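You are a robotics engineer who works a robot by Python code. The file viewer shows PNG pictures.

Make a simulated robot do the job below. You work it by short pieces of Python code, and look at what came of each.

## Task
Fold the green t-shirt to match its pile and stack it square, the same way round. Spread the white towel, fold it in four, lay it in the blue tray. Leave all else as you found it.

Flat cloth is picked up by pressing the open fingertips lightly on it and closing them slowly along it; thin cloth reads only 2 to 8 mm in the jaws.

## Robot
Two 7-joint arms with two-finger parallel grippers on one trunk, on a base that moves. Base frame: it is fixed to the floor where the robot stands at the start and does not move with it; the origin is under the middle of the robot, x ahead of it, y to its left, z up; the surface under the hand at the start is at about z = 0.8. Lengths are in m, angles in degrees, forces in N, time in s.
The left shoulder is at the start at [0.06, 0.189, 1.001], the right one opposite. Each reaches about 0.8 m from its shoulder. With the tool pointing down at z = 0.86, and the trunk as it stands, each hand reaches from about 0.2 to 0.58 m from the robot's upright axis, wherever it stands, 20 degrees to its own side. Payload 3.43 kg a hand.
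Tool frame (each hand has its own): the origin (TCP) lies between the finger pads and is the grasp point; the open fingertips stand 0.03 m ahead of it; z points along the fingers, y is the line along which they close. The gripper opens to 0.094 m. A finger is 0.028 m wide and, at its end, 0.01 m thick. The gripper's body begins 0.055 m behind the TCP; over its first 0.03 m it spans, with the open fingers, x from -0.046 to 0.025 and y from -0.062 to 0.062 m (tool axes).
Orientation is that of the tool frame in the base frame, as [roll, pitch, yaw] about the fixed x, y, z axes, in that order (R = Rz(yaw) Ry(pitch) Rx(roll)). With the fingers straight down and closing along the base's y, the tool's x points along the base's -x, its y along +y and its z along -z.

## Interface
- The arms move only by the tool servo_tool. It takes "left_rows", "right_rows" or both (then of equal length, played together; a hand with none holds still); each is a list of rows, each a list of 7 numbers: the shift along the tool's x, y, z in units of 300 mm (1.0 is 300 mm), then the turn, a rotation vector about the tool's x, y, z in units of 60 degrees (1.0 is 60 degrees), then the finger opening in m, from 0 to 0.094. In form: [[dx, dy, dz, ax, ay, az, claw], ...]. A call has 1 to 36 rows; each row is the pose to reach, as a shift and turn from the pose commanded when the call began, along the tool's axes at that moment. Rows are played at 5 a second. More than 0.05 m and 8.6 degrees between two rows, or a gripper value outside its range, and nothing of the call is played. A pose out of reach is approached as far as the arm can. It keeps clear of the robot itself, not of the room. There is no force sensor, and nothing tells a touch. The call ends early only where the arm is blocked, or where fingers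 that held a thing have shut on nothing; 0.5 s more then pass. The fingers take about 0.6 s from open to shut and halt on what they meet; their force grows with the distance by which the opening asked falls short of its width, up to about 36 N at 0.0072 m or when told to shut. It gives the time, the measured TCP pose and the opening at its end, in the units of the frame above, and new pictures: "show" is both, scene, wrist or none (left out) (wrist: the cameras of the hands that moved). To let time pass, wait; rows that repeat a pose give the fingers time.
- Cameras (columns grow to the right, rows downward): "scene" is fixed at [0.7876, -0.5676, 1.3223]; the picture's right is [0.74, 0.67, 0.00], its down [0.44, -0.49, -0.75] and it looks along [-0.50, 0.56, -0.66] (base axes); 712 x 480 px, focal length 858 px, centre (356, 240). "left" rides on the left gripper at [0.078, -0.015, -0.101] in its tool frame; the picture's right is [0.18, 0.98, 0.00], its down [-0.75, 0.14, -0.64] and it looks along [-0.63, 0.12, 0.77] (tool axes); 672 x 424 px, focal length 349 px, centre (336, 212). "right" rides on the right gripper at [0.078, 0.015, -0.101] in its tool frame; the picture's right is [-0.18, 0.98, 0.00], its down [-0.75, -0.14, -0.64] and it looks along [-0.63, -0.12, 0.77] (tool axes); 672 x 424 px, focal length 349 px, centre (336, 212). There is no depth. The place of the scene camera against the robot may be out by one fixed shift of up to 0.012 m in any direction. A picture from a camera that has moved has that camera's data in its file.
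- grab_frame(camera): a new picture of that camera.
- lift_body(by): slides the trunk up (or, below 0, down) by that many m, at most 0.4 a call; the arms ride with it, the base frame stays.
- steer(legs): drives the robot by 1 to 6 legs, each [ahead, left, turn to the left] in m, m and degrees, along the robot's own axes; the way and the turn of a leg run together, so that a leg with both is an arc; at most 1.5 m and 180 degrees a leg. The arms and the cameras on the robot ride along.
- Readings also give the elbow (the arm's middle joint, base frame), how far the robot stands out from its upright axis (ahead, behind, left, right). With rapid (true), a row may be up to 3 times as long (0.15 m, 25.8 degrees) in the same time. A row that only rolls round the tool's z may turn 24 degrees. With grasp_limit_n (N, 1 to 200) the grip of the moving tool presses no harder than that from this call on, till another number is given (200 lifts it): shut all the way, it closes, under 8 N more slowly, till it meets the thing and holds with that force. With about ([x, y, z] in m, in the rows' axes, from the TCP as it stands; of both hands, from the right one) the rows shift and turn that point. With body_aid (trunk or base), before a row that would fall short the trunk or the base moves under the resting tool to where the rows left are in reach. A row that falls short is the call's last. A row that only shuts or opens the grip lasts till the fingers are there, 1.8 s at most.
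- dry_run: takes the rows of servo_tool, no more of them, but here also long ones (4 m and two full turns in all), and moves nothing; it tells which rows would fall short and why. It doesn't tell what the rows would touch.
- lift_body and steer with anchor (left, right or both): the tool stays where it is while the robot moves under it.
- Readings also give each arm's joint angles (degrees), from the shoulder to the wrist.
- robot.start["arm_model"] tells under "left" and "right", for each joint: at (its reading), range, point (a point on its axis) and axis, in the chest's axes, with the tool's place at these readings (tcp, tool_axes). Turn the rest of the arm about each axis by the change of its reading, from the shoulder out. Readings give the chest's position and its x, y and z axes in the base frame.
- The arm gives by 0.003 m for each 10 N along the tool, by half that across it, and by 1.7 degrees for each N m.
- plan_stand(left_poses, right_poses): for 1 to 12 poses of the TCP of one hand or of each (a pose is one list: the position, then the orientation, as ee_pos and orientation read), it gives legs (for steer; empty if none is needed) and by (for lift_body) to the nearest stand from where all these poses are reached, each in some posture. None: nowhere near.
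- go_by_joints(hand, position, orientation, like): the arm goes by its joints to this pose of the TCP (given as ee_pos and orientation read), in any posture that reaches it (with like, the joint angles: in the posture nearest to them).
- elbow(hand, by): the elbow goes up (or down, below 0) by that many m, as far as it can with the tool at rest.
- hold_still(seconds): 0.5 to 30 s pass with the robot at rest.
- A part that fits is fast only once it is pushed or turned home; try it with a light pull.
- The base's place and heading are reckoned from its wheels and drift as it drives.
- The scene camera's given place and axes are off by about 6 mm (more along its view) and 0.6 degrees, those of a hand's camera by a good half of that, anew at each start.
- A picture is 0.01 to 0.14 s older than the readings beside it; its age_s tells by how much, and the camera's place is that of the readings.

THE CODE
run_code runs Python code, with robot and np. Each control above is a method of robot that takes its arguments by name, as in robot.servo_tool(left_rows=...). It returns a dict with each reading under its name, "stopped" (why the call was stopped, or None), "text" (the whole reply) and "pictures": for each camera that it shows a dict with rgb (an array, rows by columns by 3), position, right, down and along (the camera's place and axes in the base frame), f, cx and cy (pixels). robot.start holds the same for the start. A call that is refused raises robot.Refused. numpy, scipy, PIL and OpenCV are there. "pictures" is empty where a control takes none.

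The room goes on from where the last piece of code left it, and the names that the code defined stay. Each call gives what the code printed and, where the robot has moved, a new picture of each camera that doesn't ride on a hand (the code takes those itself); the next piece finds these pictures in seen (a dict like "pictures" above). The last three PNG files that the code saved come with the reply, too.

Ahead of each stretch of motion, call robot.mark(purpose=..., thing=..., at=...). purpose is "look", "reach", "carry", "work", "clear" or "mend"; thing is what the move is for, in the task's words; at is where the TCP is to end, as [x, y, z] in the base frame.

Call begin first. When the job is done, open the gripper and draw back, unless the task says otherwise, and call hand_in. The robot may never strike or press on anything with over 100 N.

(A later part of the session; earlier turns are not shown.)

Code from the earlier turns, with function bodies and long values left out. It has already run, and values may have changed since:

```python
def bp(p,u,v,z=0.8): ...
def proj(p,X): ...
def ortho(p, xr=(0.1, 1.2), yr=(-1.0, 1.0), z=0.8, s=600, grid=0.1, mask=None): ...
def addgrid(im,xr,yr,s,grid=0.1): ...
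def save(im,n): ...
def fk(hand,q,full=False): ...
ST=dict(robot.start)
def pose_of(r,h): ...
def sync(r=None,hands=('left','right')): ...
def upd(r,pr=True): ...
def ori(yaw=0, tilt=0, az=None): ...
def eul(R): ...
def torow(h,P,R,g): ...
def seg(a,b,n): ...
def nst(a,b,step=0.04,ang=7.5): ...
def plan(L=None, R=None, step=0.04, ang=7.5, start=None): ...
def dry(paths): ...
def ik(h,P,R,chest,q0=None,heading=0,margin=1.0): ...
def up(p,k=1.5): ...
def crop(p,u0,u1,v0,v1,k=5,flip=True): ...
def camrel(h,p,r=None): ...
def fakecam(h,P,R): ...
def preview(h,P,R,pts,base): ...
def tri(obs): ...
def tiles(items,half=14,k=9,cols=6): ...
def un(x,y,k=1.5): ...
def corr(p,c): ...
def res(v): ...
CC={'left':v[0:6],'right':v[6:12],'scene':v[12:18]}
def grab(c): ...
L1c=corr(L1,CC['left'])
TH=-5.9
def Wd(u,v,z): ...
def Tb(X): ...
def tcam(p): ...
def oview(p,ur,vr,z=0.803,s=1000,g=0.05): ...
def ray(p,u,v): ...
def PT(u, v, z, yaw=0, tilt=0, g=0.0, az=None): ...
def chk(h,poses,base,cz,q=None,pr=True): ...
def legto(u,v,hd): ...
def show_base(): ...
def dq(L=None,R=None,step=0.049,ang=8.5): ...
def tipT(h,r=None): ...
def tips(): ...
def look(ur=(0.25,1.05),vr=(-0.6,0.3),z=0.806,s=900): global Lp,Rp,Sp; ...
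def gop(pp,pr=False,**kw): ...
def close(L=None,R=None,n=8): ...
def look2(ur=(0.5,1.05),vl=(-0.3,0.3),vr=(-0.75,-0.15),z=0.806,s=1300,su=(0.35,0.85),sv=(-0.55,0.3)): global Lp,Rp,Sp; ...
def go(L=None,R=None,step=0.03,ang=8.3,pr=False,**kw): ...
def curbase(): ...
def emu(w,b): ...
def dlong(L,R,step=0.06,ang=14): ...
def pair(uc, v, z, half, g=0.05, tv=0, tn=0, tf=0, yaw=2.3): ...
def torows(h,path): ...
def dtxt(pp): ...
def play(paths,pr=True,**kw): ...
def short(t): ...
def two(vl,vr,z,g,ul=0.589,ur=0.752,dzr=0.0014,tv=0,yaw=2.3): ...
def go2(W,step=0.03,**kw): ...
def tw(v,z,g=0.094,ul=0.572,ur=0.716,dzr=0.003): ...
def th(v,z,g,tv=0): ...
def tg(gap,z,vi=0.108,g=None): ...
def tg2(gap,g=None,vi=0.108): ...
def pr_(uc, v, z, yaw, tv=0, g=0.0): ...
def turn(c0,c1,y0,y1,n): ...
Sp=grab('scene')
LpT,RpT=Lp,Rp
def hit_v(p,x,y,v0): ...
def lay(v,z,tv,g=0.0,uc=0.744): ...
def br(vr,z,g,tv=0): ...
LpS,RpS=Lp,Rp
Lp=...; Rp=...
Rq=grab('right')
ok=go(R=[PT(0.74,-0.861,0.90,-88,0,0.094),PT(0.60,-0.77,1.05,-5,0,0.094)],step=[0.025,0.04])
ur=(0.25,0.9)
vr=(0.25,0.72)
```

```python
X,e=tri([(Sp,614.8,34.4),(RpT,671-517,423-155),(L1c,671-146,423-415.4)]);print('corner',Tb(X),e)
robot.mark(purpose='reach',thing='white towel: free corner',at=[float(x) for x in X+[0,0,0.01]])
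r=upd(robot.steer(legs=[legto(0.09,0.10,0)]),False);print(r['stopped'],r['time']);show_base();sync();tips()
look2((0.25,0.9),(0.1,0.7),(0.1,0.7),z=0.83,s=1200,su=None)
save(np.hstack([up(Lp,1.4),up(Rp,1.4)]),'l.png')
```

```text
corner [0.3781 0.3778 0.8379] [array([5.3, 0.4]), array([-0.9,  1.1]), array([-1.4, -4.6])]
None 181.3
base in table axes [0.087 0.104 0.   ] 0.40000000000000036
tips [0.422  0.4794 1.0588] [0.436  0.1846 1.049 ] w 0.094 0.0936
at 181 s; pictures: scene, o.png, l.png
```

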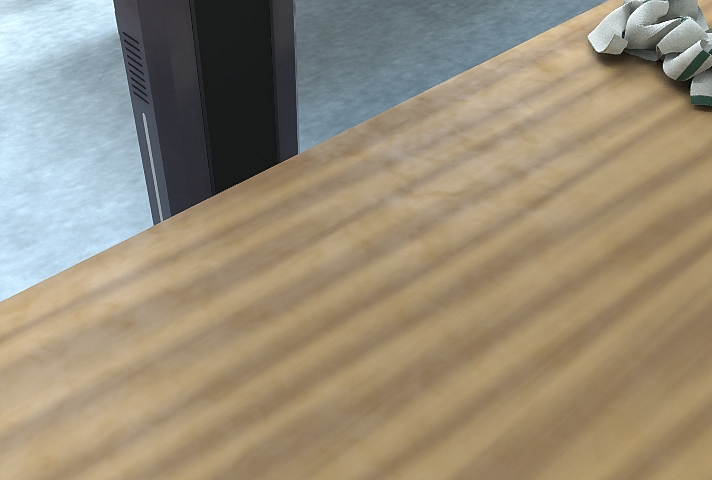

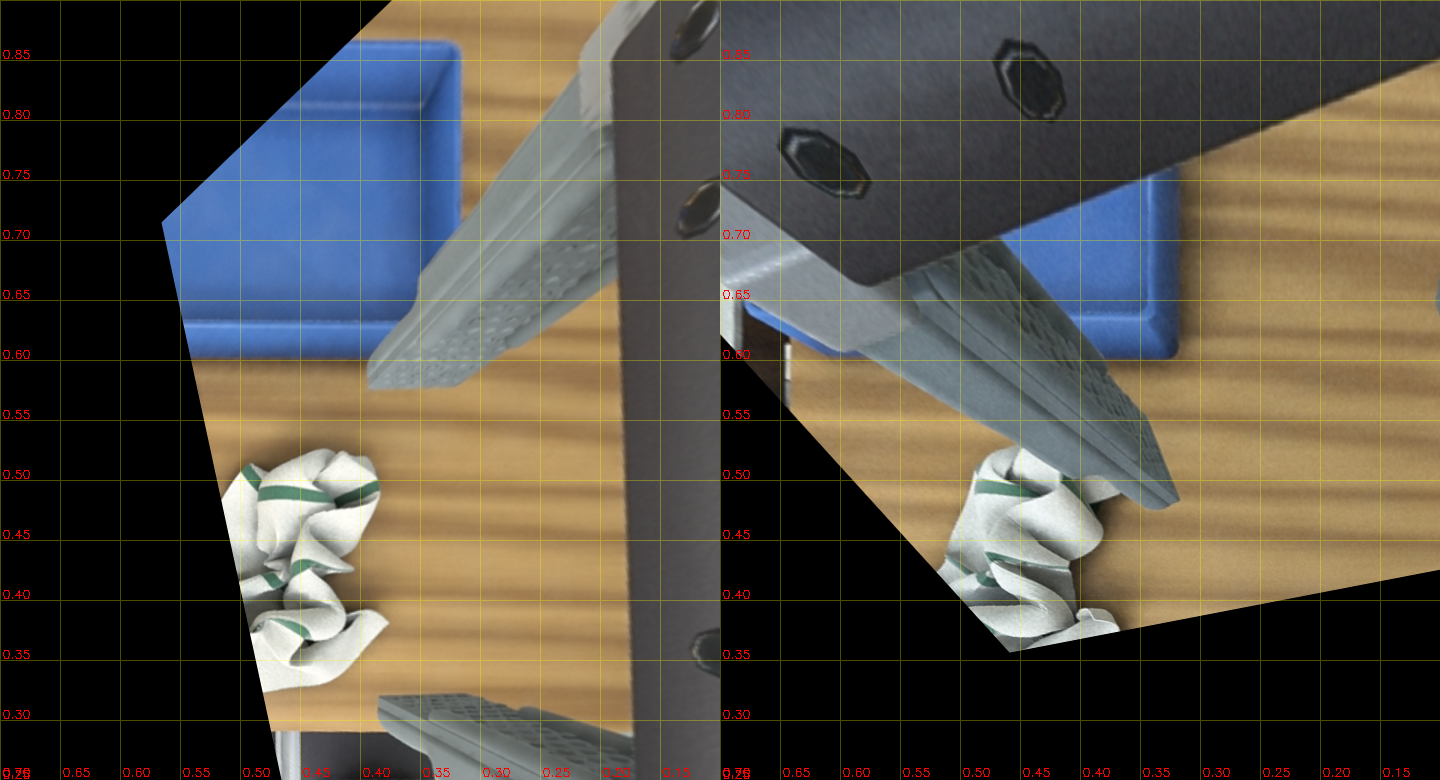

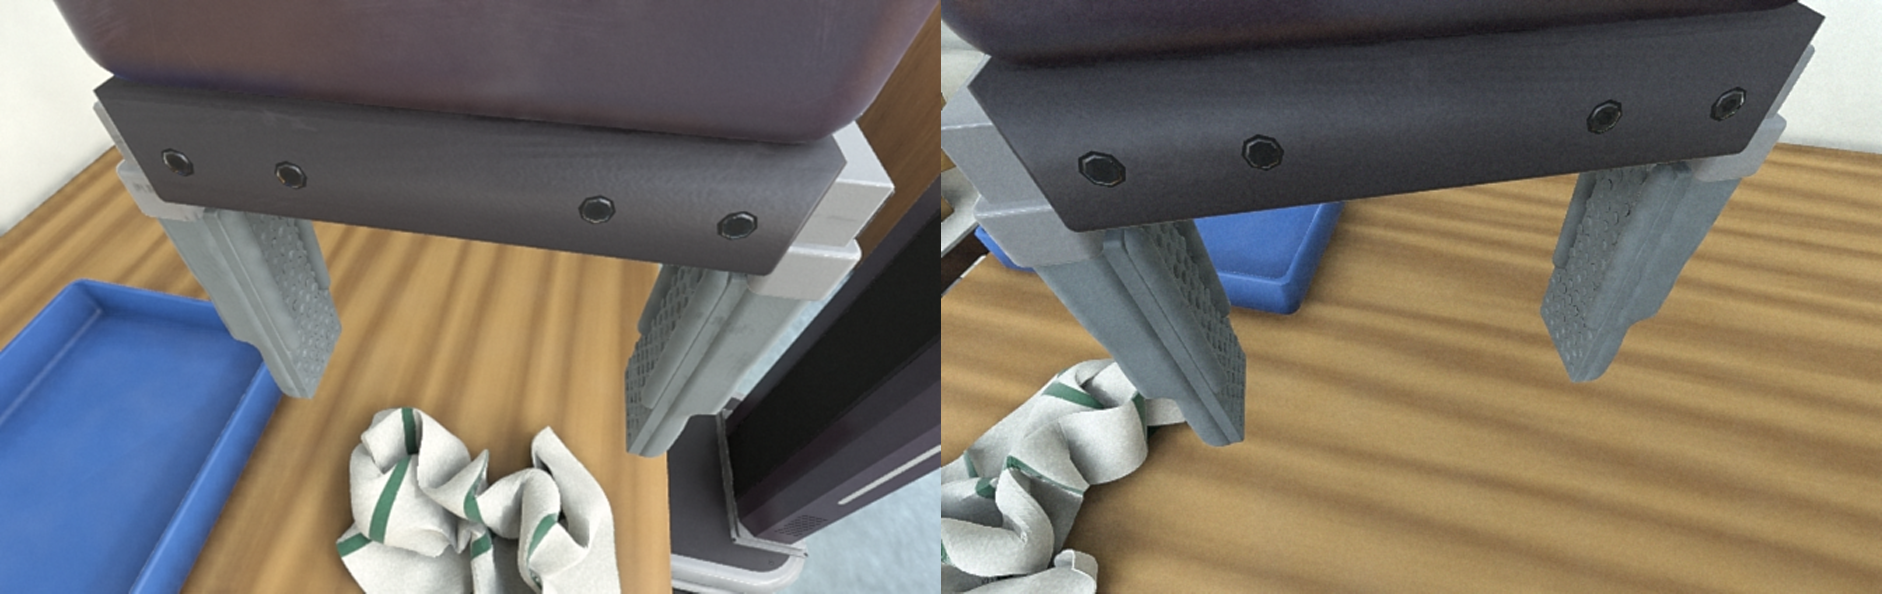

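```python
LpW,RpW=Lp,Rp
save(np.hstack([crop(Lp,340,460,290,424,7),crop(Rp,10,130,290,424,7)]),'l.png')
```

```text
at 181 s; pictures: l.png
```

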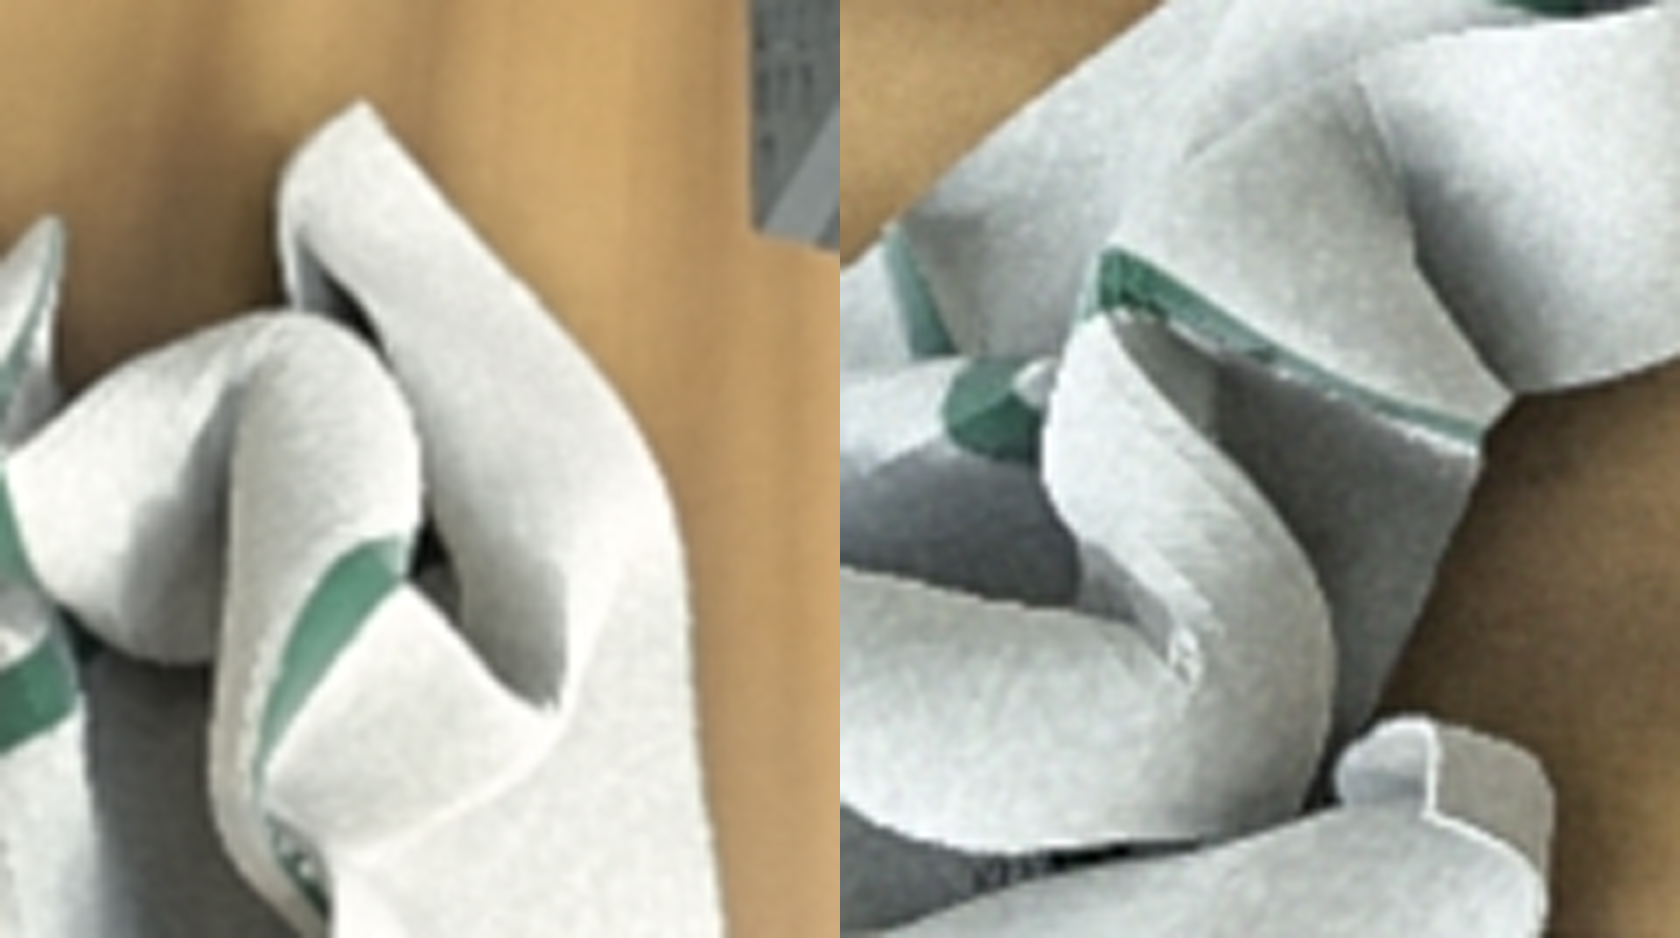

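```python
def fl(x,y,u0,v0,k): return 671-(u0+(x+.5)/k-.5),423-(v0+(y+.5)/k-.5)
Lt=fl(362,100,340,290,7);Rt=fl(1430-840,812,10,290,7)
X,e=tri([(Lp,*Lt),(Rp,*Rt)]);print('tip',Tb(X),e)
X,e=tri([(Lp,*fl(285,170,340,290,7)),(Rp,*fl(1425-840,720,10,290,7))]);print('A',Tb(X),e)
for n,s_,r_ in [('tip',(358,275),(1430,812)),('A',(460,335),(1425,720)),('B',(265,417),(1535,880)),('C',(405,430),(1545,775))]:
    q=dict(Sp);q['position']=Sp['position']+Wd(0.007,0.013,0)
    X,e=tri([(q,570+s_[0]/8-.44,s_[1]/8-.44),(Rp,*fl(r_[0]-840,r_[1],10,290,7))]);print(n,Tb(X),e)
# tray corners now
print('tray FR',Tb(bp(Lp,*un(78,280,1.4),0.853)),'NR',Tb(bp(Rp,*un(1290-941,288,1.4),0.853)))
print('edge',Tb(bp(Lp,*un(668,460,1.4),0.8)),Tb(bp(Lp,*un(671,590,1.4),0.8)))
```

```text
tip [0.3823 0.3812 0.8412] [array([0.5, 0.1]), array([ 0.5, -0.7])]
A [0.3921 0.3921 0.8349] [array([0.3, 0.1]), array([ 0.3, -0.5])]
tip [0.3829 0.3809 0.8415] [array([-0., -0.]), array([0.1, 0. ])]
A [0.3932 0.3953 0.8307] [array([-0.4,  0.1]), array([0.2, 0.4])]
B [0.3784 0.3753 0.819 ] [array([ 1.8, -0.6]), array([-0.8, -2.4])]
C [0.3923 0.3852 0.8177] [array([-1.3,  0.4]), array([0.7, 1.7])]
tray FR [0.8306 0.3338 0.853 ] NR [0.6128 0.3225 0.853 ]
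edge [0.2794 0.3703 0.8   ] [0.2815 0.4656 0.8   ]
at 181 s; pictures: none, as the robot has not moved
```

```python
SOFF=np.array([0.007,0.013,0.0])
def grab(c):
    p=corr(robot.grab_frame(camera=c)['pictures'][c],CC[c])
    if c=='scene': p['position']=p['position']+Wd(*SOFF)
    return p
robot.mark(purpose='reach',thing='white towel: free corner',at=[float(x) for x in PT(0.385,0.382,0.817,-127)[0]])
ok=go([PT(0.385,0.382,0.93,-127,0,0.04),PT(0.385,0.382,0.87,-127,0,0.036)],[PT(0.44,0.06,1.03,40,10,0.094),PT(0.44,0.02,1.02,50,15,0.094)],0.035)
if ok:
    Lp=grab('left');Sp=grab('scene')
    save(up(Lp,2),'l.png');save(crop(Sp,520,712,0,125,6,False),'s.png')
    print(671-proj(Lp,Wd(0.383,0.381,0.841))[0][0],423-proj(Lp,Wd(0.383,0.381,0.841))[0][1])
```

```text
rows 7 (1, 1) t 184.7 stopped None
tips [0.3839 0.3842 0.8701] [0.4377 0.0227 1.0202] w 0.036 0.0936
q [21.1, 50.4, 59.0, 79.4, -1.4, -8.8, -146.9] [-13.6, 26.2, 45.2, 110.6, -31.9, -16.8, -4.4]
334.51146459564615 295.4044951117511
at 185 s; pictures: scene, l.png, s.png
```

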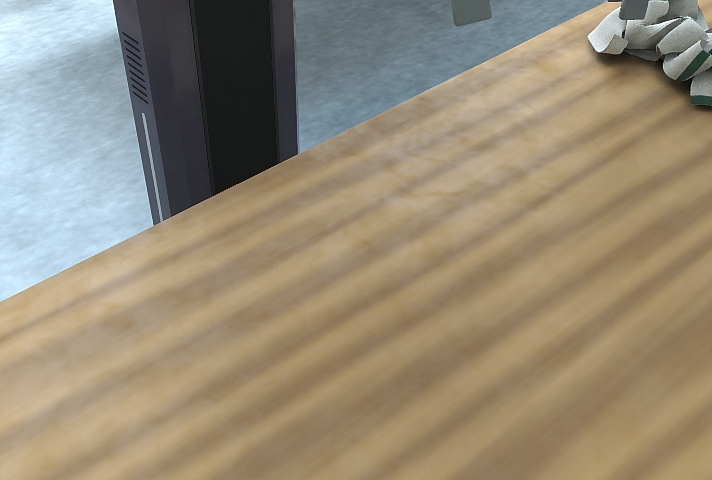

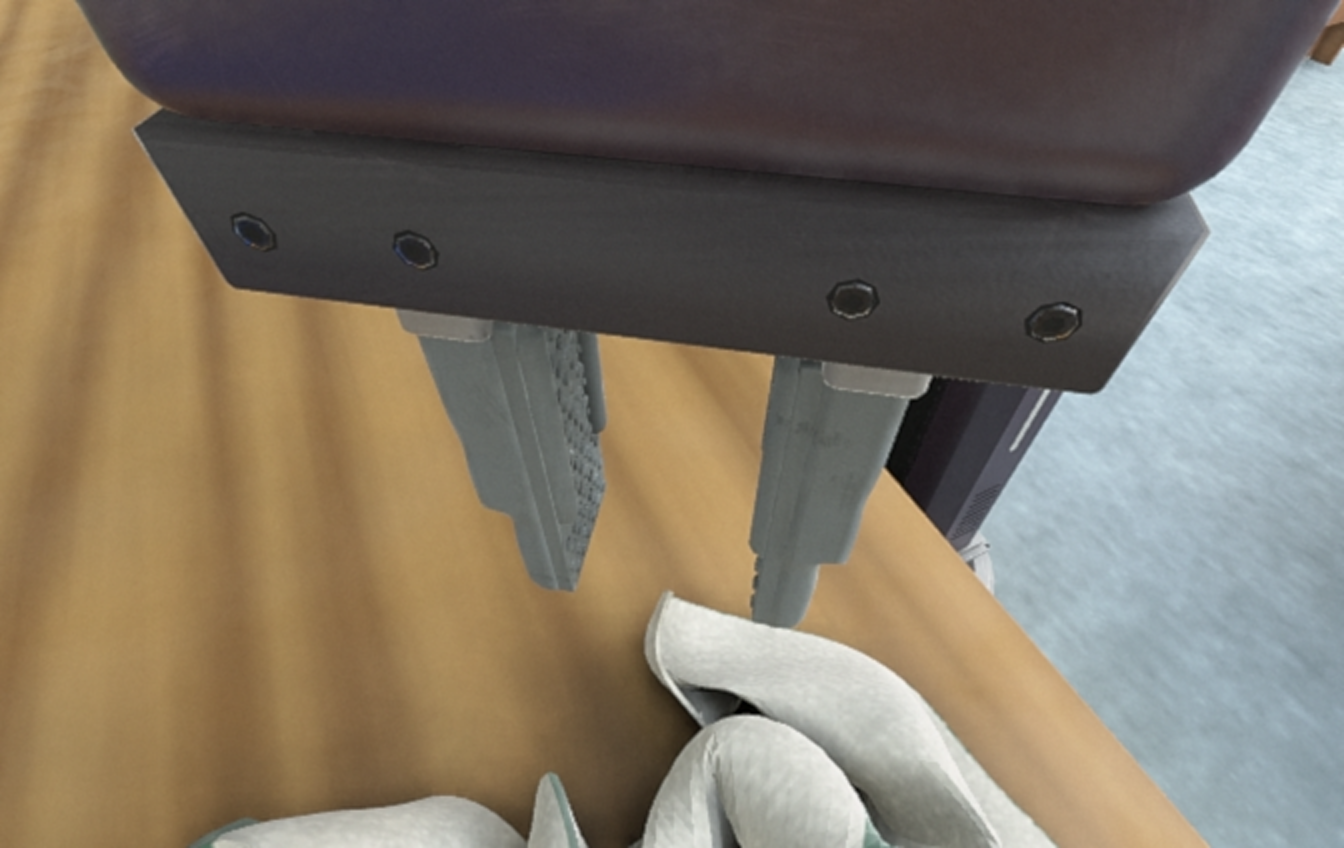

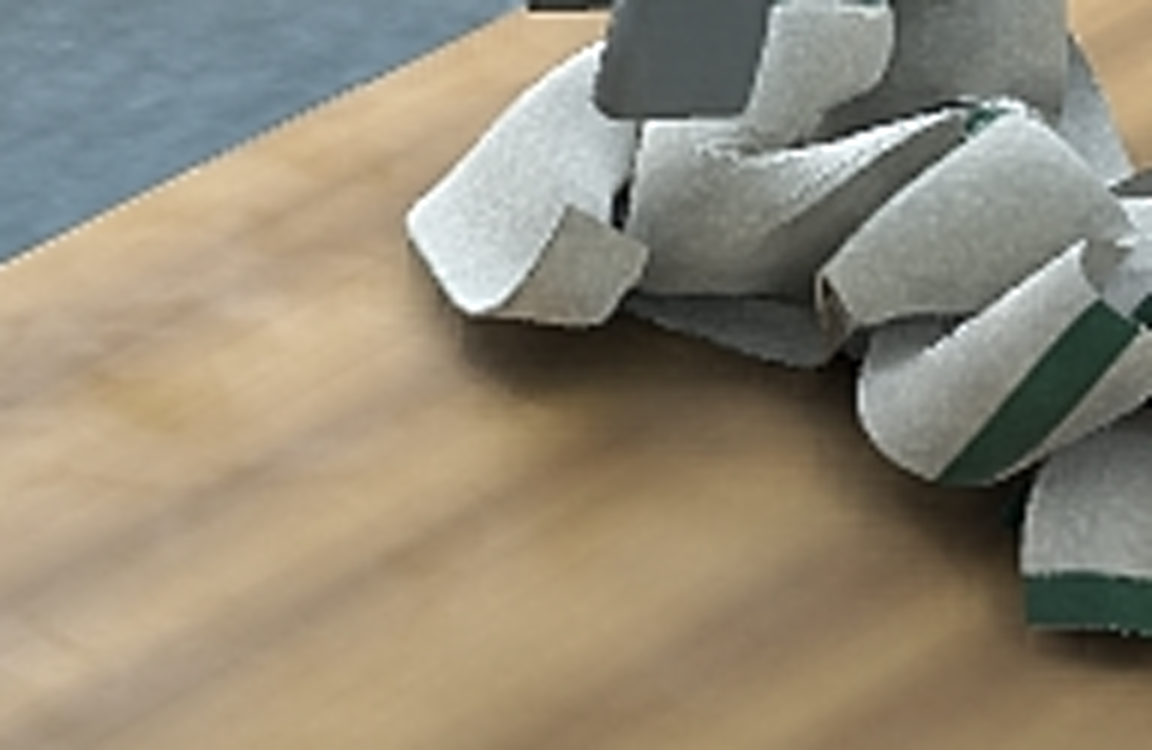

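```python
ok=go(L=[PT(0.385,0.382,0.83,-127,0,0.036),PT(0.385,0.382,0.814,-127,0,0.036)],step=[0.02,0.01])
close(L=PT(0.385,0.382,0.814,-127,0,0.0),n=3)
robot.mark(purpose='work',thing='white towel: spread it',at=[float(x) for x in PT(0.45,0.05,1.26,-90)[0]])
ok=go([PT(0.395,0.375,0.90,-122,0,0),PT(0.42,0.32,1.08,-108,0,0),PT(0.44,0.2,1.21,-96,0,0),PT(0.45,0.05,1.25,-90,0,0)],
      [PT(0.44,-0.04,1.02,55,18,0.094),PT(0.44,-0.16,1.02,65,24,0.094),PT(0.44,-0.24,1.02,72,29,0.094),PT(0.44,-0.28,1.02,75,32,0.094)],0.035)
Lp=grab('left');Rp=grab('right');Sp=grab('scene')
save(np.hstack([up(Lp,1.3),up(Rp,1.3)]),'l.png')
```

```text
rows 4 (1, 1) t 185.9 stopped None
tips [0.3838 0.3846 0.8141] [0.4378 0.0226 1.0206] w 0.036 0.0936
q [21.1, 63.7, 56.7, 68.5, -1.3, -9.0, -147.0] [-13.5, 26.2, 45.2, 110.6, -31.9, -16.7, -4.5]
tips [0.3841 0.3842 0.8141] [0.4377 0.0225 1.0207] w 0.002 0.0936
rows 20 (1, 1) t 193.4 stopped None
tips [0.4484 0.0519 1.2504] [ 0.439  -0.2771  1.0191] w 0.002 0.0936
q [-38.5, 11.4, 23.8, 93.6, 0.0, 51.2, -51.7] [50.4, 60.2, 4.6, 99.5, -140.3, -42.6, 18.9]
at 194 s; pictures: scene, l.png
```

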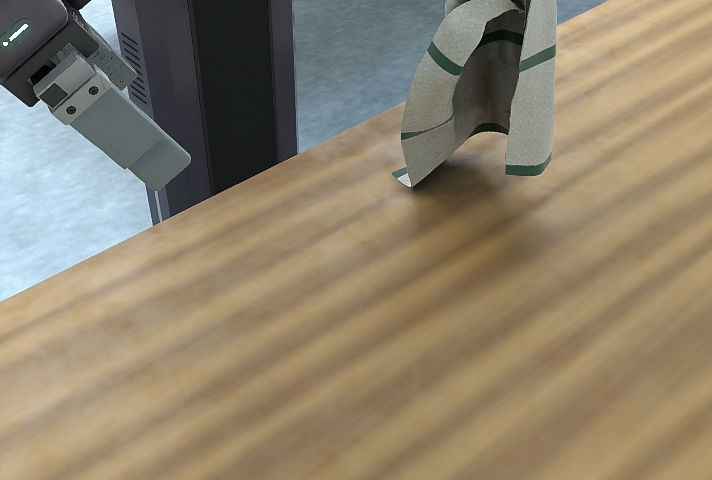

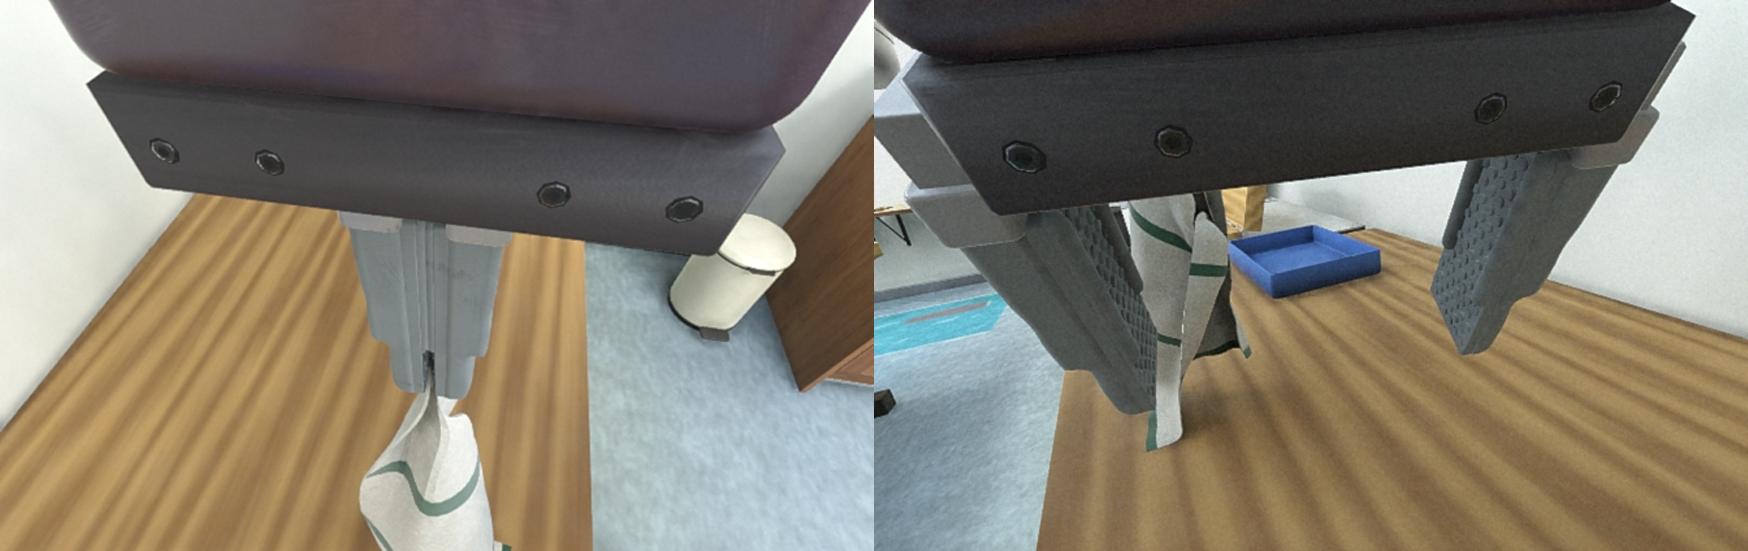

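```python
Lp=grab('left');Rp=grab('right');Sp=grab('scene')
save(crop(Sp,370,590,0,210,5,False),'s.png');save(crop(Rp,170,320,135,360,5),'r.png');save(crop(Lp,250,430,260,424,6),'l.png')
```

```text
at 197 s; pictures: s.png, r.png, l.png
```

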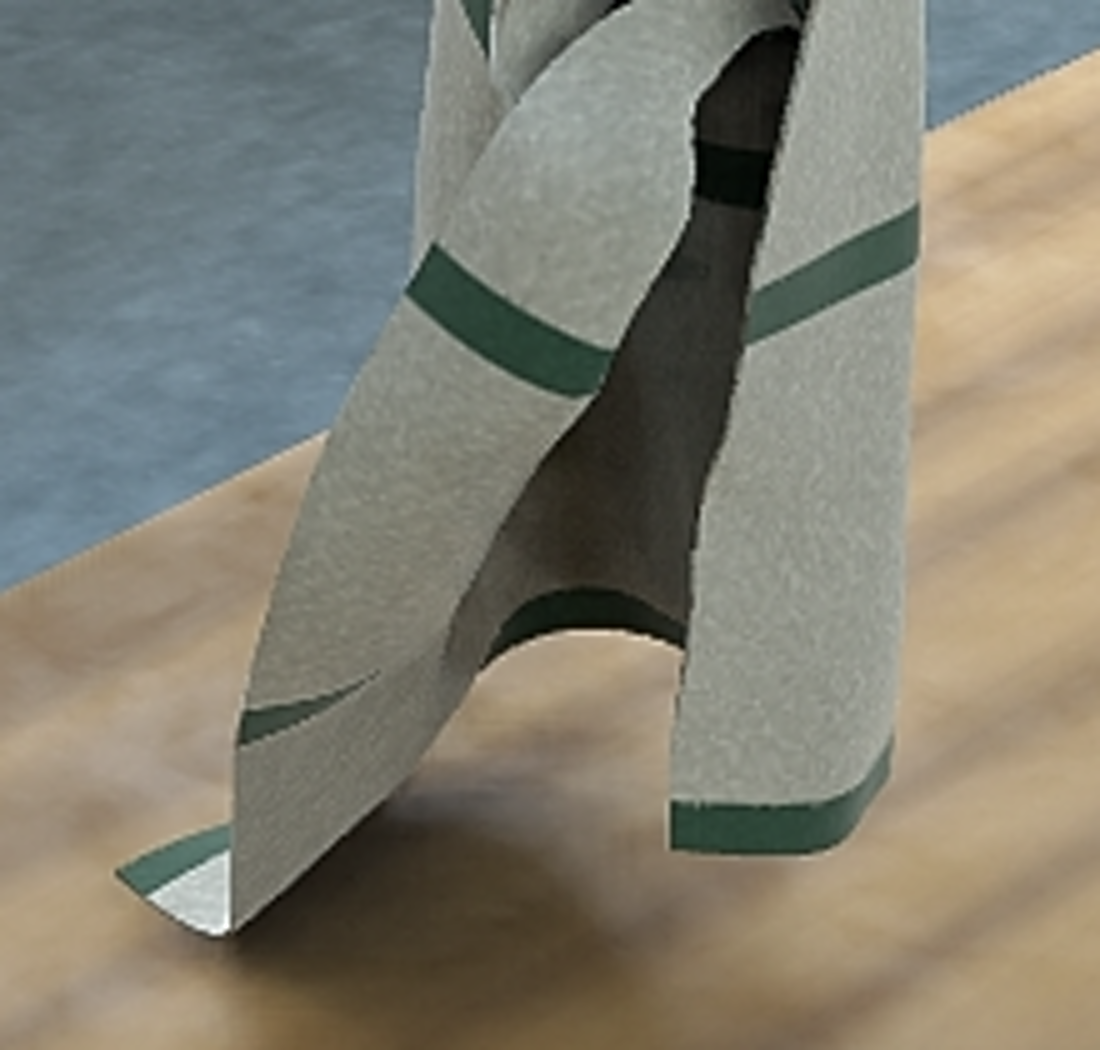

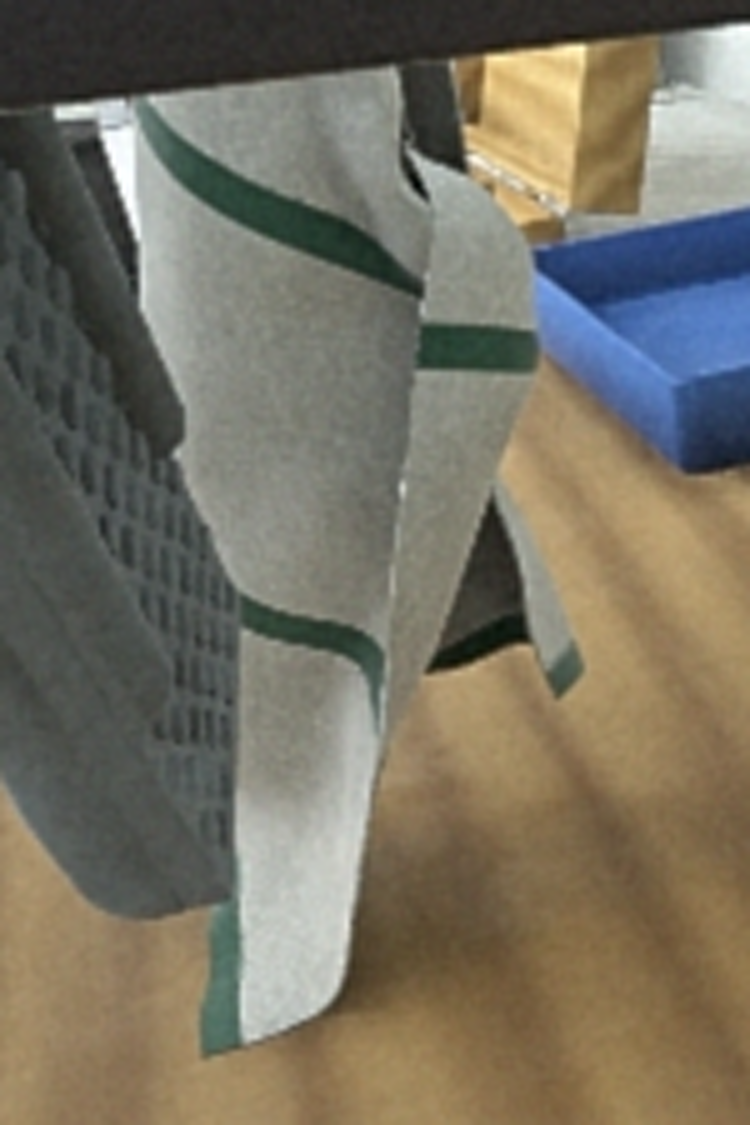

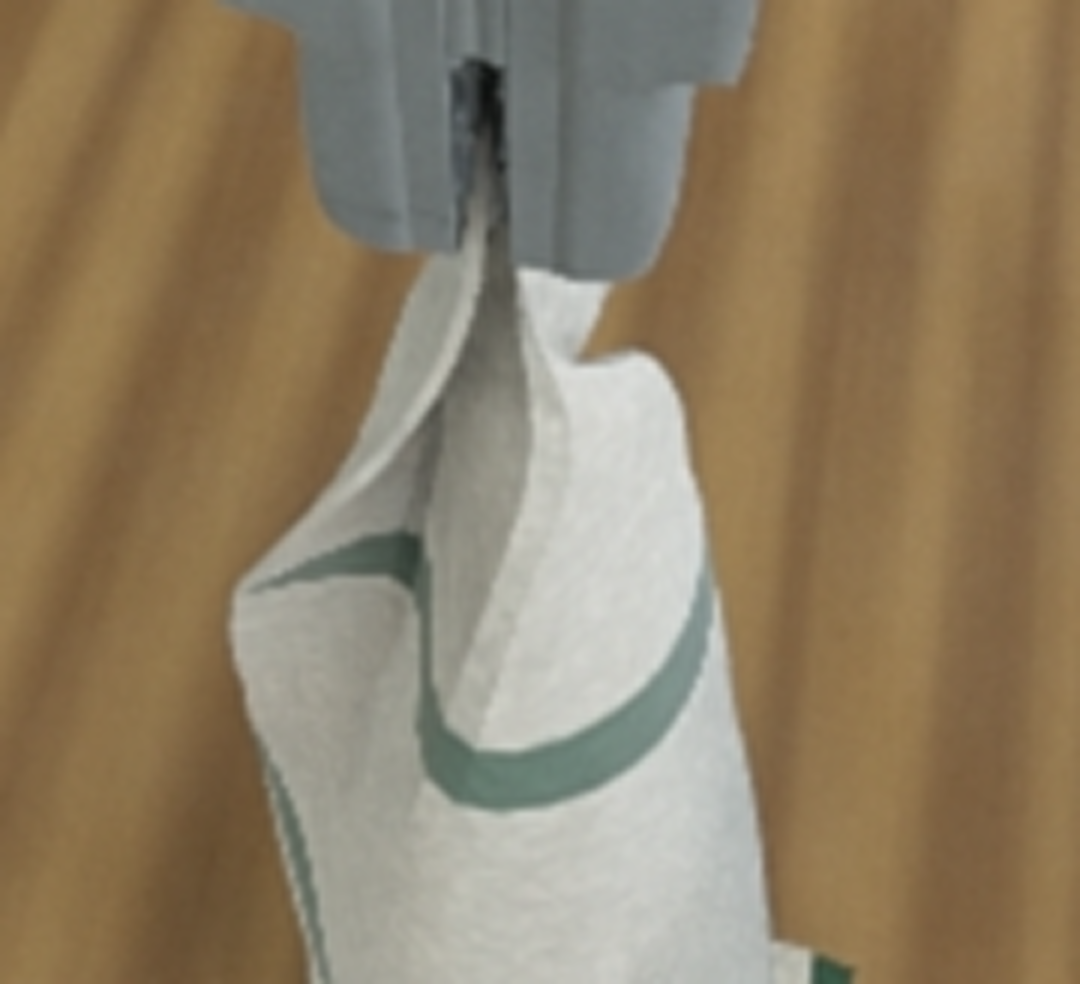

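```python
def sc(x,y,u0,v0,k): return u0+(x+.5)/k-.5,v0+(y+.5)/k-.5
for n,s_,r_ in [('C1',(670,850),(556,697)),('C1top',(670,802),(545,675)),('C1b',(850,840),(585,670)),('C2',(113,875),(203,1057)),('C2fold',(222,937),(335,1010)),('stripeL',(432,242),(422,325)),('stripeL2',(243,712),(382,660))]:
    X,e=tri([(Sp,*sc(*s_,370,0,5)),(Rp,*fl(*r_,170,135,5))]);print(n,Tb(X),e)
X,e=tri([(Sp,*sc(113,875,370,0,5)),(Rp,*fl(203,1057,170,135,5)),(Lp,*fl(853,968,250,260,6))]);print('C2',Tb(X),e)
print(tipT('left'))
# right fingertip as a check on the scene camera
P,R=pose_of(ST,'right')
for a in(1,-1):
    for b in(1,-1): print(a,b,proj(Sp,P+R@np.array([a*0.0136,b*0.048,0.03]))[0],proj(Sp,P+R@np.array([a*0.0136,b*0.058,0.027]))[0])
save(crop(Sp,60,220,30,210,5,False),'s.png')
```

```text
C1 [0.4849 0.0575 0.8527] [array([-0.8,  4.2]), array([1.5, 2.2])]
C1top [0.4827 0.0584 0.8609] [array([-0.9,  5.1]), array([1.8, 2.7])]
C1b [0.5011 0.0907 0.8443] [array([-1.4,  7.1]), array([2.3, 3.6])]
C2 [0.3701 0.0287 0.7952] [array([-1. ,  4.7]), array([1.9, 3.2])]
C2fold [0.4046 0.0247 0.8   ] [array([-1.5,  6. ]), array([2.3, 3.9])]
stripeL [0.4575 0.007  0.9847] [array([0. , 3.7]), array([1.4, 2. ])]
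stripeL2 [ 0.4358 -0.0062  0.8991] [array([ 0.7, -7.1]), array([-3. , -4.1])]
C2 [0.3714 0.0245 0.7983] [array([-3. ,  4.5]), array([1.1, 3.7]), array([ 0.3, -0.9])]
[0.4484 0.0519 1.2504]
1 1 [ 89.3618 106.273 ] [82.4527 96.1425]
1 -1 [130.3777 187.1203] [131.823  194.0095]
-1 1 [120.4479  79.007 ] [113.277   69.0645]
-1 -1 [165.5941 156.5737] [167.6873 162.9253]
at 197 s; pictures: s.png
```

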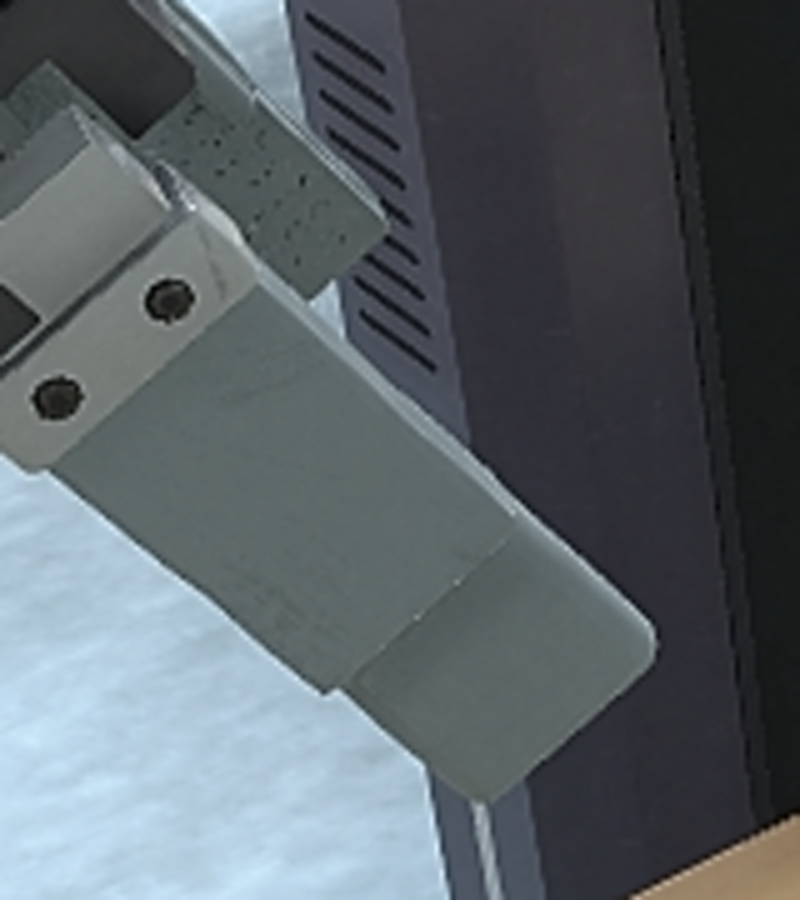

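```python
SOFF=np.array([0.002,0.002,0.0])
RpC=Rp
def PC(p,yaw,tilt,g,back=0.0):
    R=ori(TH+yaw,tilt); return (Wd(*p)-(0.03+back)*R[:,2],R,g)
tgt=np.array([0.483,0.078,0.87])
robot.mark(purpose='reach',thing='white towel: second corner',at=[float(x) for x in PC(tgt,100,62,0.05)[0]])
print(dq(R=[PC(tgt,100,62,0.05,0.11),PC(tgt,100,62,0.05)],step=0.035,ang=6)[:300])
ok=go(R=[PC(tgt,100,62,0.05,0.11)],step=0.035,ang=7)
if ok:
    Rp=grab('right');Sp=grab('scene');save(up(Rp,2),'r.png')
```

```text
every row is in reach
rows 9 (1, 1) t 199.2 stopped None
tips [0.4485 0.052  1.2504] [ 0.4986 -0.0135  0.9089] w 0.002 0.0496
q [-38.8, 11.4, 23.7, 93.6, -0.1, 51.3, -51.4] [19.0, 95.8, 3.9, 66.1, -124.6, -69.5, 13.3]
at 199 s; pictures: scene, r.png
```

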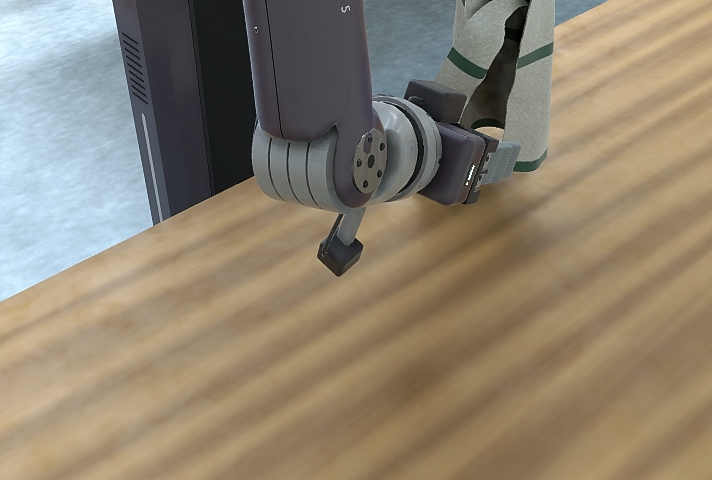

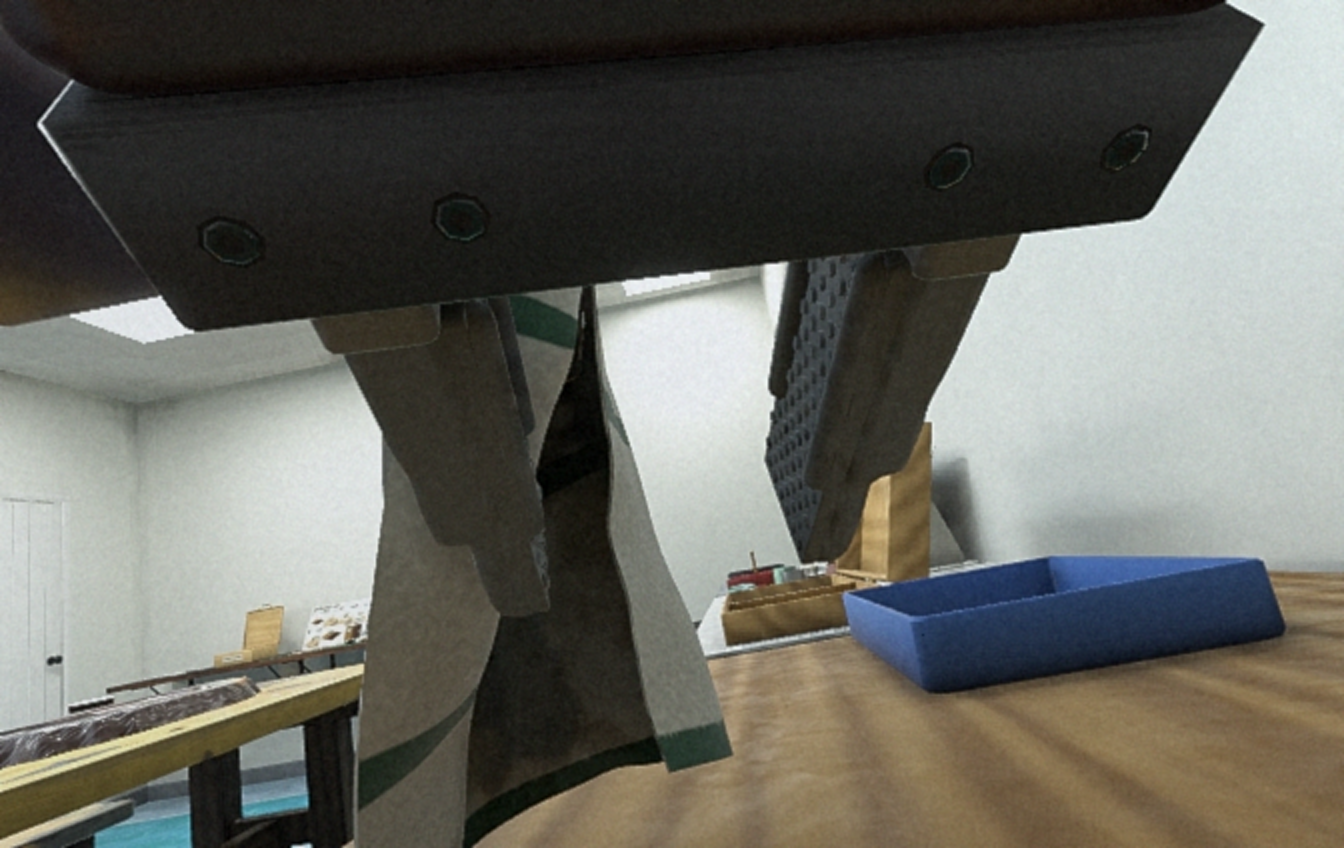

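```python
Rp=grab('right');Sp=grab('scene')
save(np.hstack([crop(Sp,470,570,100,200,8,False),crop(Rp,290,390,310,410,8)]),'s.png')
```

```text
at 199 s; pictures: s.png
```

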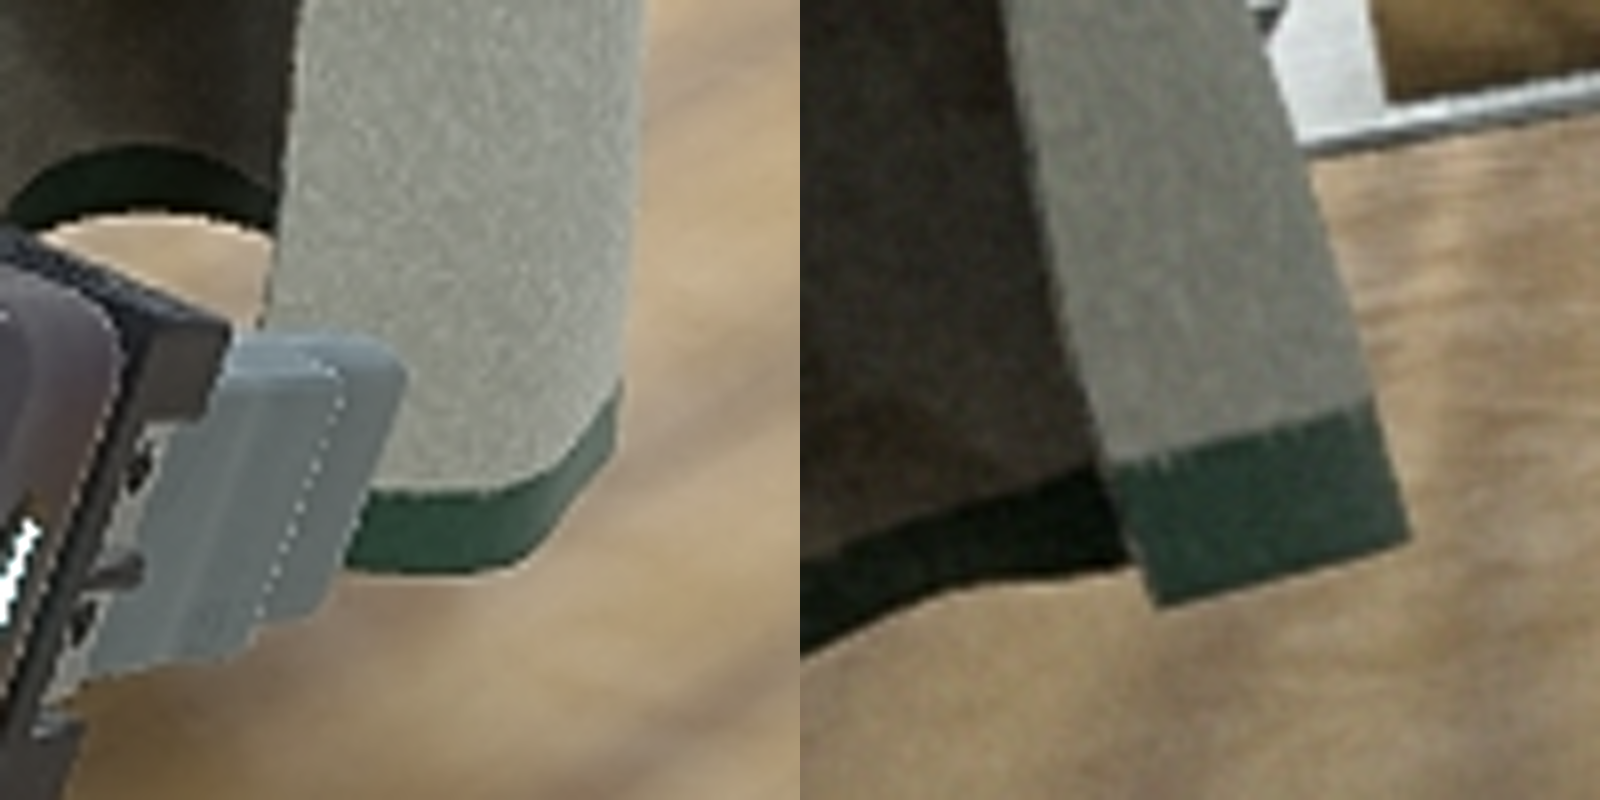

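```python
for n,s_,r_ in [('C1',(252,565),(1158-800,608)),('C1b',(545,555),(1410-800,540))]:
    X,e=tri([(Sp,*sc(*s_,470,100,8)),(Rp,*fl(*r_,290,310,8))]);print(n,Tb(X),e)
X,e=tri([(RpC,*fl(556,697,170,135,5)),(Rp,*fl(358,608,290,310,8))]);print('same cam',Tb(X),e)
P,R=pose_of(ST,'right')
print([proj(Sp,P+R@np.array([a*0.0136,-0.033,0.028]))[0] for a in(1,-1)],sc(325,615,470,100,8),sc(402,350,470,100,8))
```

```text
C1 [0.4836 0.0397 0.8599] [array([1., 2.]), array([3. , 2.4])]
C1b [0.4994 0.0741 0.8529] [array([0.9, 2.3]), array([2.9, 2.5])]
same cam [0.484  0.0432 0.8569] [array([-0.2,  0.5]), array([ 0.7, -1.5])]
[array([511.1616, 177.0468]), array([523.2083, 145.2695])] (510.1875, 176.4375) (519.8125, 143.3125)
at 199 s; pictures: none, as the robot has not moved
```

```python
import inspect
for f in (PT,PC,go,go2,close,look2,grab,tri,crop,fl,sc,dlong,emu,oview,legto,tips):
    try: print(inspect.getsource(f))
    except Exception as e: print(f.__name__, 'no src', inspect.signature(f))
tips(); show_base()
Sp=grab('scene'); Rp=grab('right'); Lp=grab('left')
from PIL import Image
Image.fromarray(Sp['rgb']).resize((1424,960),Image.LANCZOS).save('s.png')
Image.fromarray(Rp['rgb']).resize((1344,848),Image.LANCZOS).save('r.png')
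Image.fromarray(Lp['rgb']).resize((1344,848),Image.LANCZOS).save('l.png')
```

```text
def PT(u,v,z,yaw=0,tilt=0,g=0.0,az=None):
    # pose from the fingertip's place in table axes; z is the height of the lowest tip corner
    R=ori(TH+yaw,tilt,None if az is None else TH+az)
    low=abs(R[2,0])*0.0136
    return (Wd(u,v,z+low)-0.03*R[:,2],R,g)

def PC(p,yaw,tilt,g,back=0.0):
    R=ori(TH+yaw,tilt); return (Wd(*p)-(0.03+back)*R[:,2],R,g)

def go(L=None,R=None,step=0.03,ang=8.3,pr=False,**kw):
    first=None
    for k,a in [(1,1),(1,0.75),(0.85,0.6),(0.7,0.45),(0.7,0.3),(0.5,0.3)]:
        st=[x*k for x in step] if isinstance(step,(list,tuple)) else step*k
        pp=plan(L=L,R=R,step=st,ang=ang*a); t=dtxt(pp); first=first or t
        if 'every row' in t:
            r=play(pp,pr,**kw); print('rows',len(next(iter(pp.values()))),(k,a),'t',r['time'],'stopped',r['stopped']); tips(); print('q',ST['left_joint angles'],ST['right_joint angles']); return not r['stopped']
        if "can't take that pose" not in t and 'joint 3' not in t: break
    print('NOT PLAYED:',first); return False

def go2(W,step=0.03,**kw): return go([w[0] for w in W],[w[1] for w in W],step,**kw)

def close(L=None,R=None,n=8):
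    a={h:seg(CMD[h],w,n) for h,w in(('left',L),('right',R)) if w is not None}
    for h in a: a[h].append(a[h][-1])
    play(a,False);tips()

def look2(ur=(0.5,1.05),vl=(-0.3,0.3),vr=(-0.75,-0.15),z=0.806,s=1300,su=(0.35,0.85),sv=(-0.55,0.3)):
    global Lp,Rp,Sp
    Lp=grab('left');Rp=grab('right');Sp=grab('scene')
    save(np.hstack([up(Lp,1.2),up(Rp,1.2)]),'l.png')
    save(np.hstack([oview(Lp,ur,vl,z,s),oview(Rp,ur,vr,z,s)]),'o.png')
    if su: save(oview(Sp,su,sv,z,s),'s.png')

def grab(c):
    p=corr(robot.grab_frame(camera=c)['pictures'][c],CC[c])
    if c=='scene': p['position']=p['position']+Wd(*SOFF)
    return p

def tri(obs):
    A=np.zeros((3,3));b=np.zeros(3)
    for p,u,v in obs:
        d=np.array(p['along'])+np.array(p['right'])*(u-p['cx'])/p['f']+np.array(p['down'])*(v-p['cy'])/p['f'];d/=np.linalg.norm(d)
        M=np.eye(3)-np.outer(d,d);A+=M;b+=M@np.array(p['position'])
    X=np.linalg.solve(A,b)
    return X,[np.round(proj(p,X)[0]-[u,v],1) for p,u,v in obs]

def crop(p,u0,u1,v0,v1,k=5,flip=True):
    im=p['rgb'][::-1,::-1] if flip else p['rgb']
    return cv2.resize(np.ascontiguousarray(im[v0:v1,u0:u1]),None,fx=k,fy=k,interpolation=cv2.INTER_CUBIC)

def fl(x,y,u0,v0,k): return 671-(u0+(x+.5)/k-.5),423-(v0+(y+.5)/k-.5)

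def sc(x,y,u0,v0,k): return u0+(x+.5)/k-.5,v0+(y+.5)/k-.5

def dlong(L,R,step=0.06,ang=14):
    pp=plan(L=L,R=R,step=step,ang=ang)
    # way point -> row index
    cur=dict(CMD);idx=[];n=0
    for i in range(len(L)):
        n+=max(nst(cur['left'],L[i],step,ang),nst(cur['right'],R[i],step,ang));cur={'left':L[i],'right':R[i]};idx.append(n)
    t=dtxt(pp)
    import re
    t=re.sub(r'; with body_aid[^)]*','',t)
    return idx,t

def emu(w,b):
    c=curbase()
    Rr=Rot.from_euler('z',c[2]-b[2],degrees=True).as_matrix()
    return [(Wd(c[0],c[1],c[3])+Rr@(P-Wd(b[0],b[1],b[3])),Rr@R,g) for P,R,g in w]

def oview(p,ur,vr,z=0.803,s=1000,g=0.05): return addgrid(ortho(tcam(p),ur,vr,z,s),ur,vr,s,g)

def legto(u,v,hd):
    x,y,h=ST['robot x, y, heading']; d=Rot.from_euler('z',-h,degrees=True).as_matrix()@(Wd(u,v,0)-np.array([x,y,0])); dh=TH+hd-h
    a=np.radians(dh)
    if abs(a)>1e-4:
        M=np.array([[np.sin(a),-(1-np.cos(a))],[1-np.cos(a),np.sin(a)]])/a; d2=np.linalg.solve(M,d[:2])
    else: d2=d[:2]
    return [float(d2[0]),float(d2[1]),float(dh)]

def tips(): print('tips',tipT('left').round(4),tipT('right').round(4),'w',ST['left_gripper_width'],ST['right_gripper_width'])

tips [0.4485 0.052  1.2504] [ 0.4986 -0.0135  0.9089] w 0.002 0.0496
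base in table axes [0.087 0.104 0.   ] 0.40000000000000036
at 199 s; pictures: s.png, r.png, l.png
```

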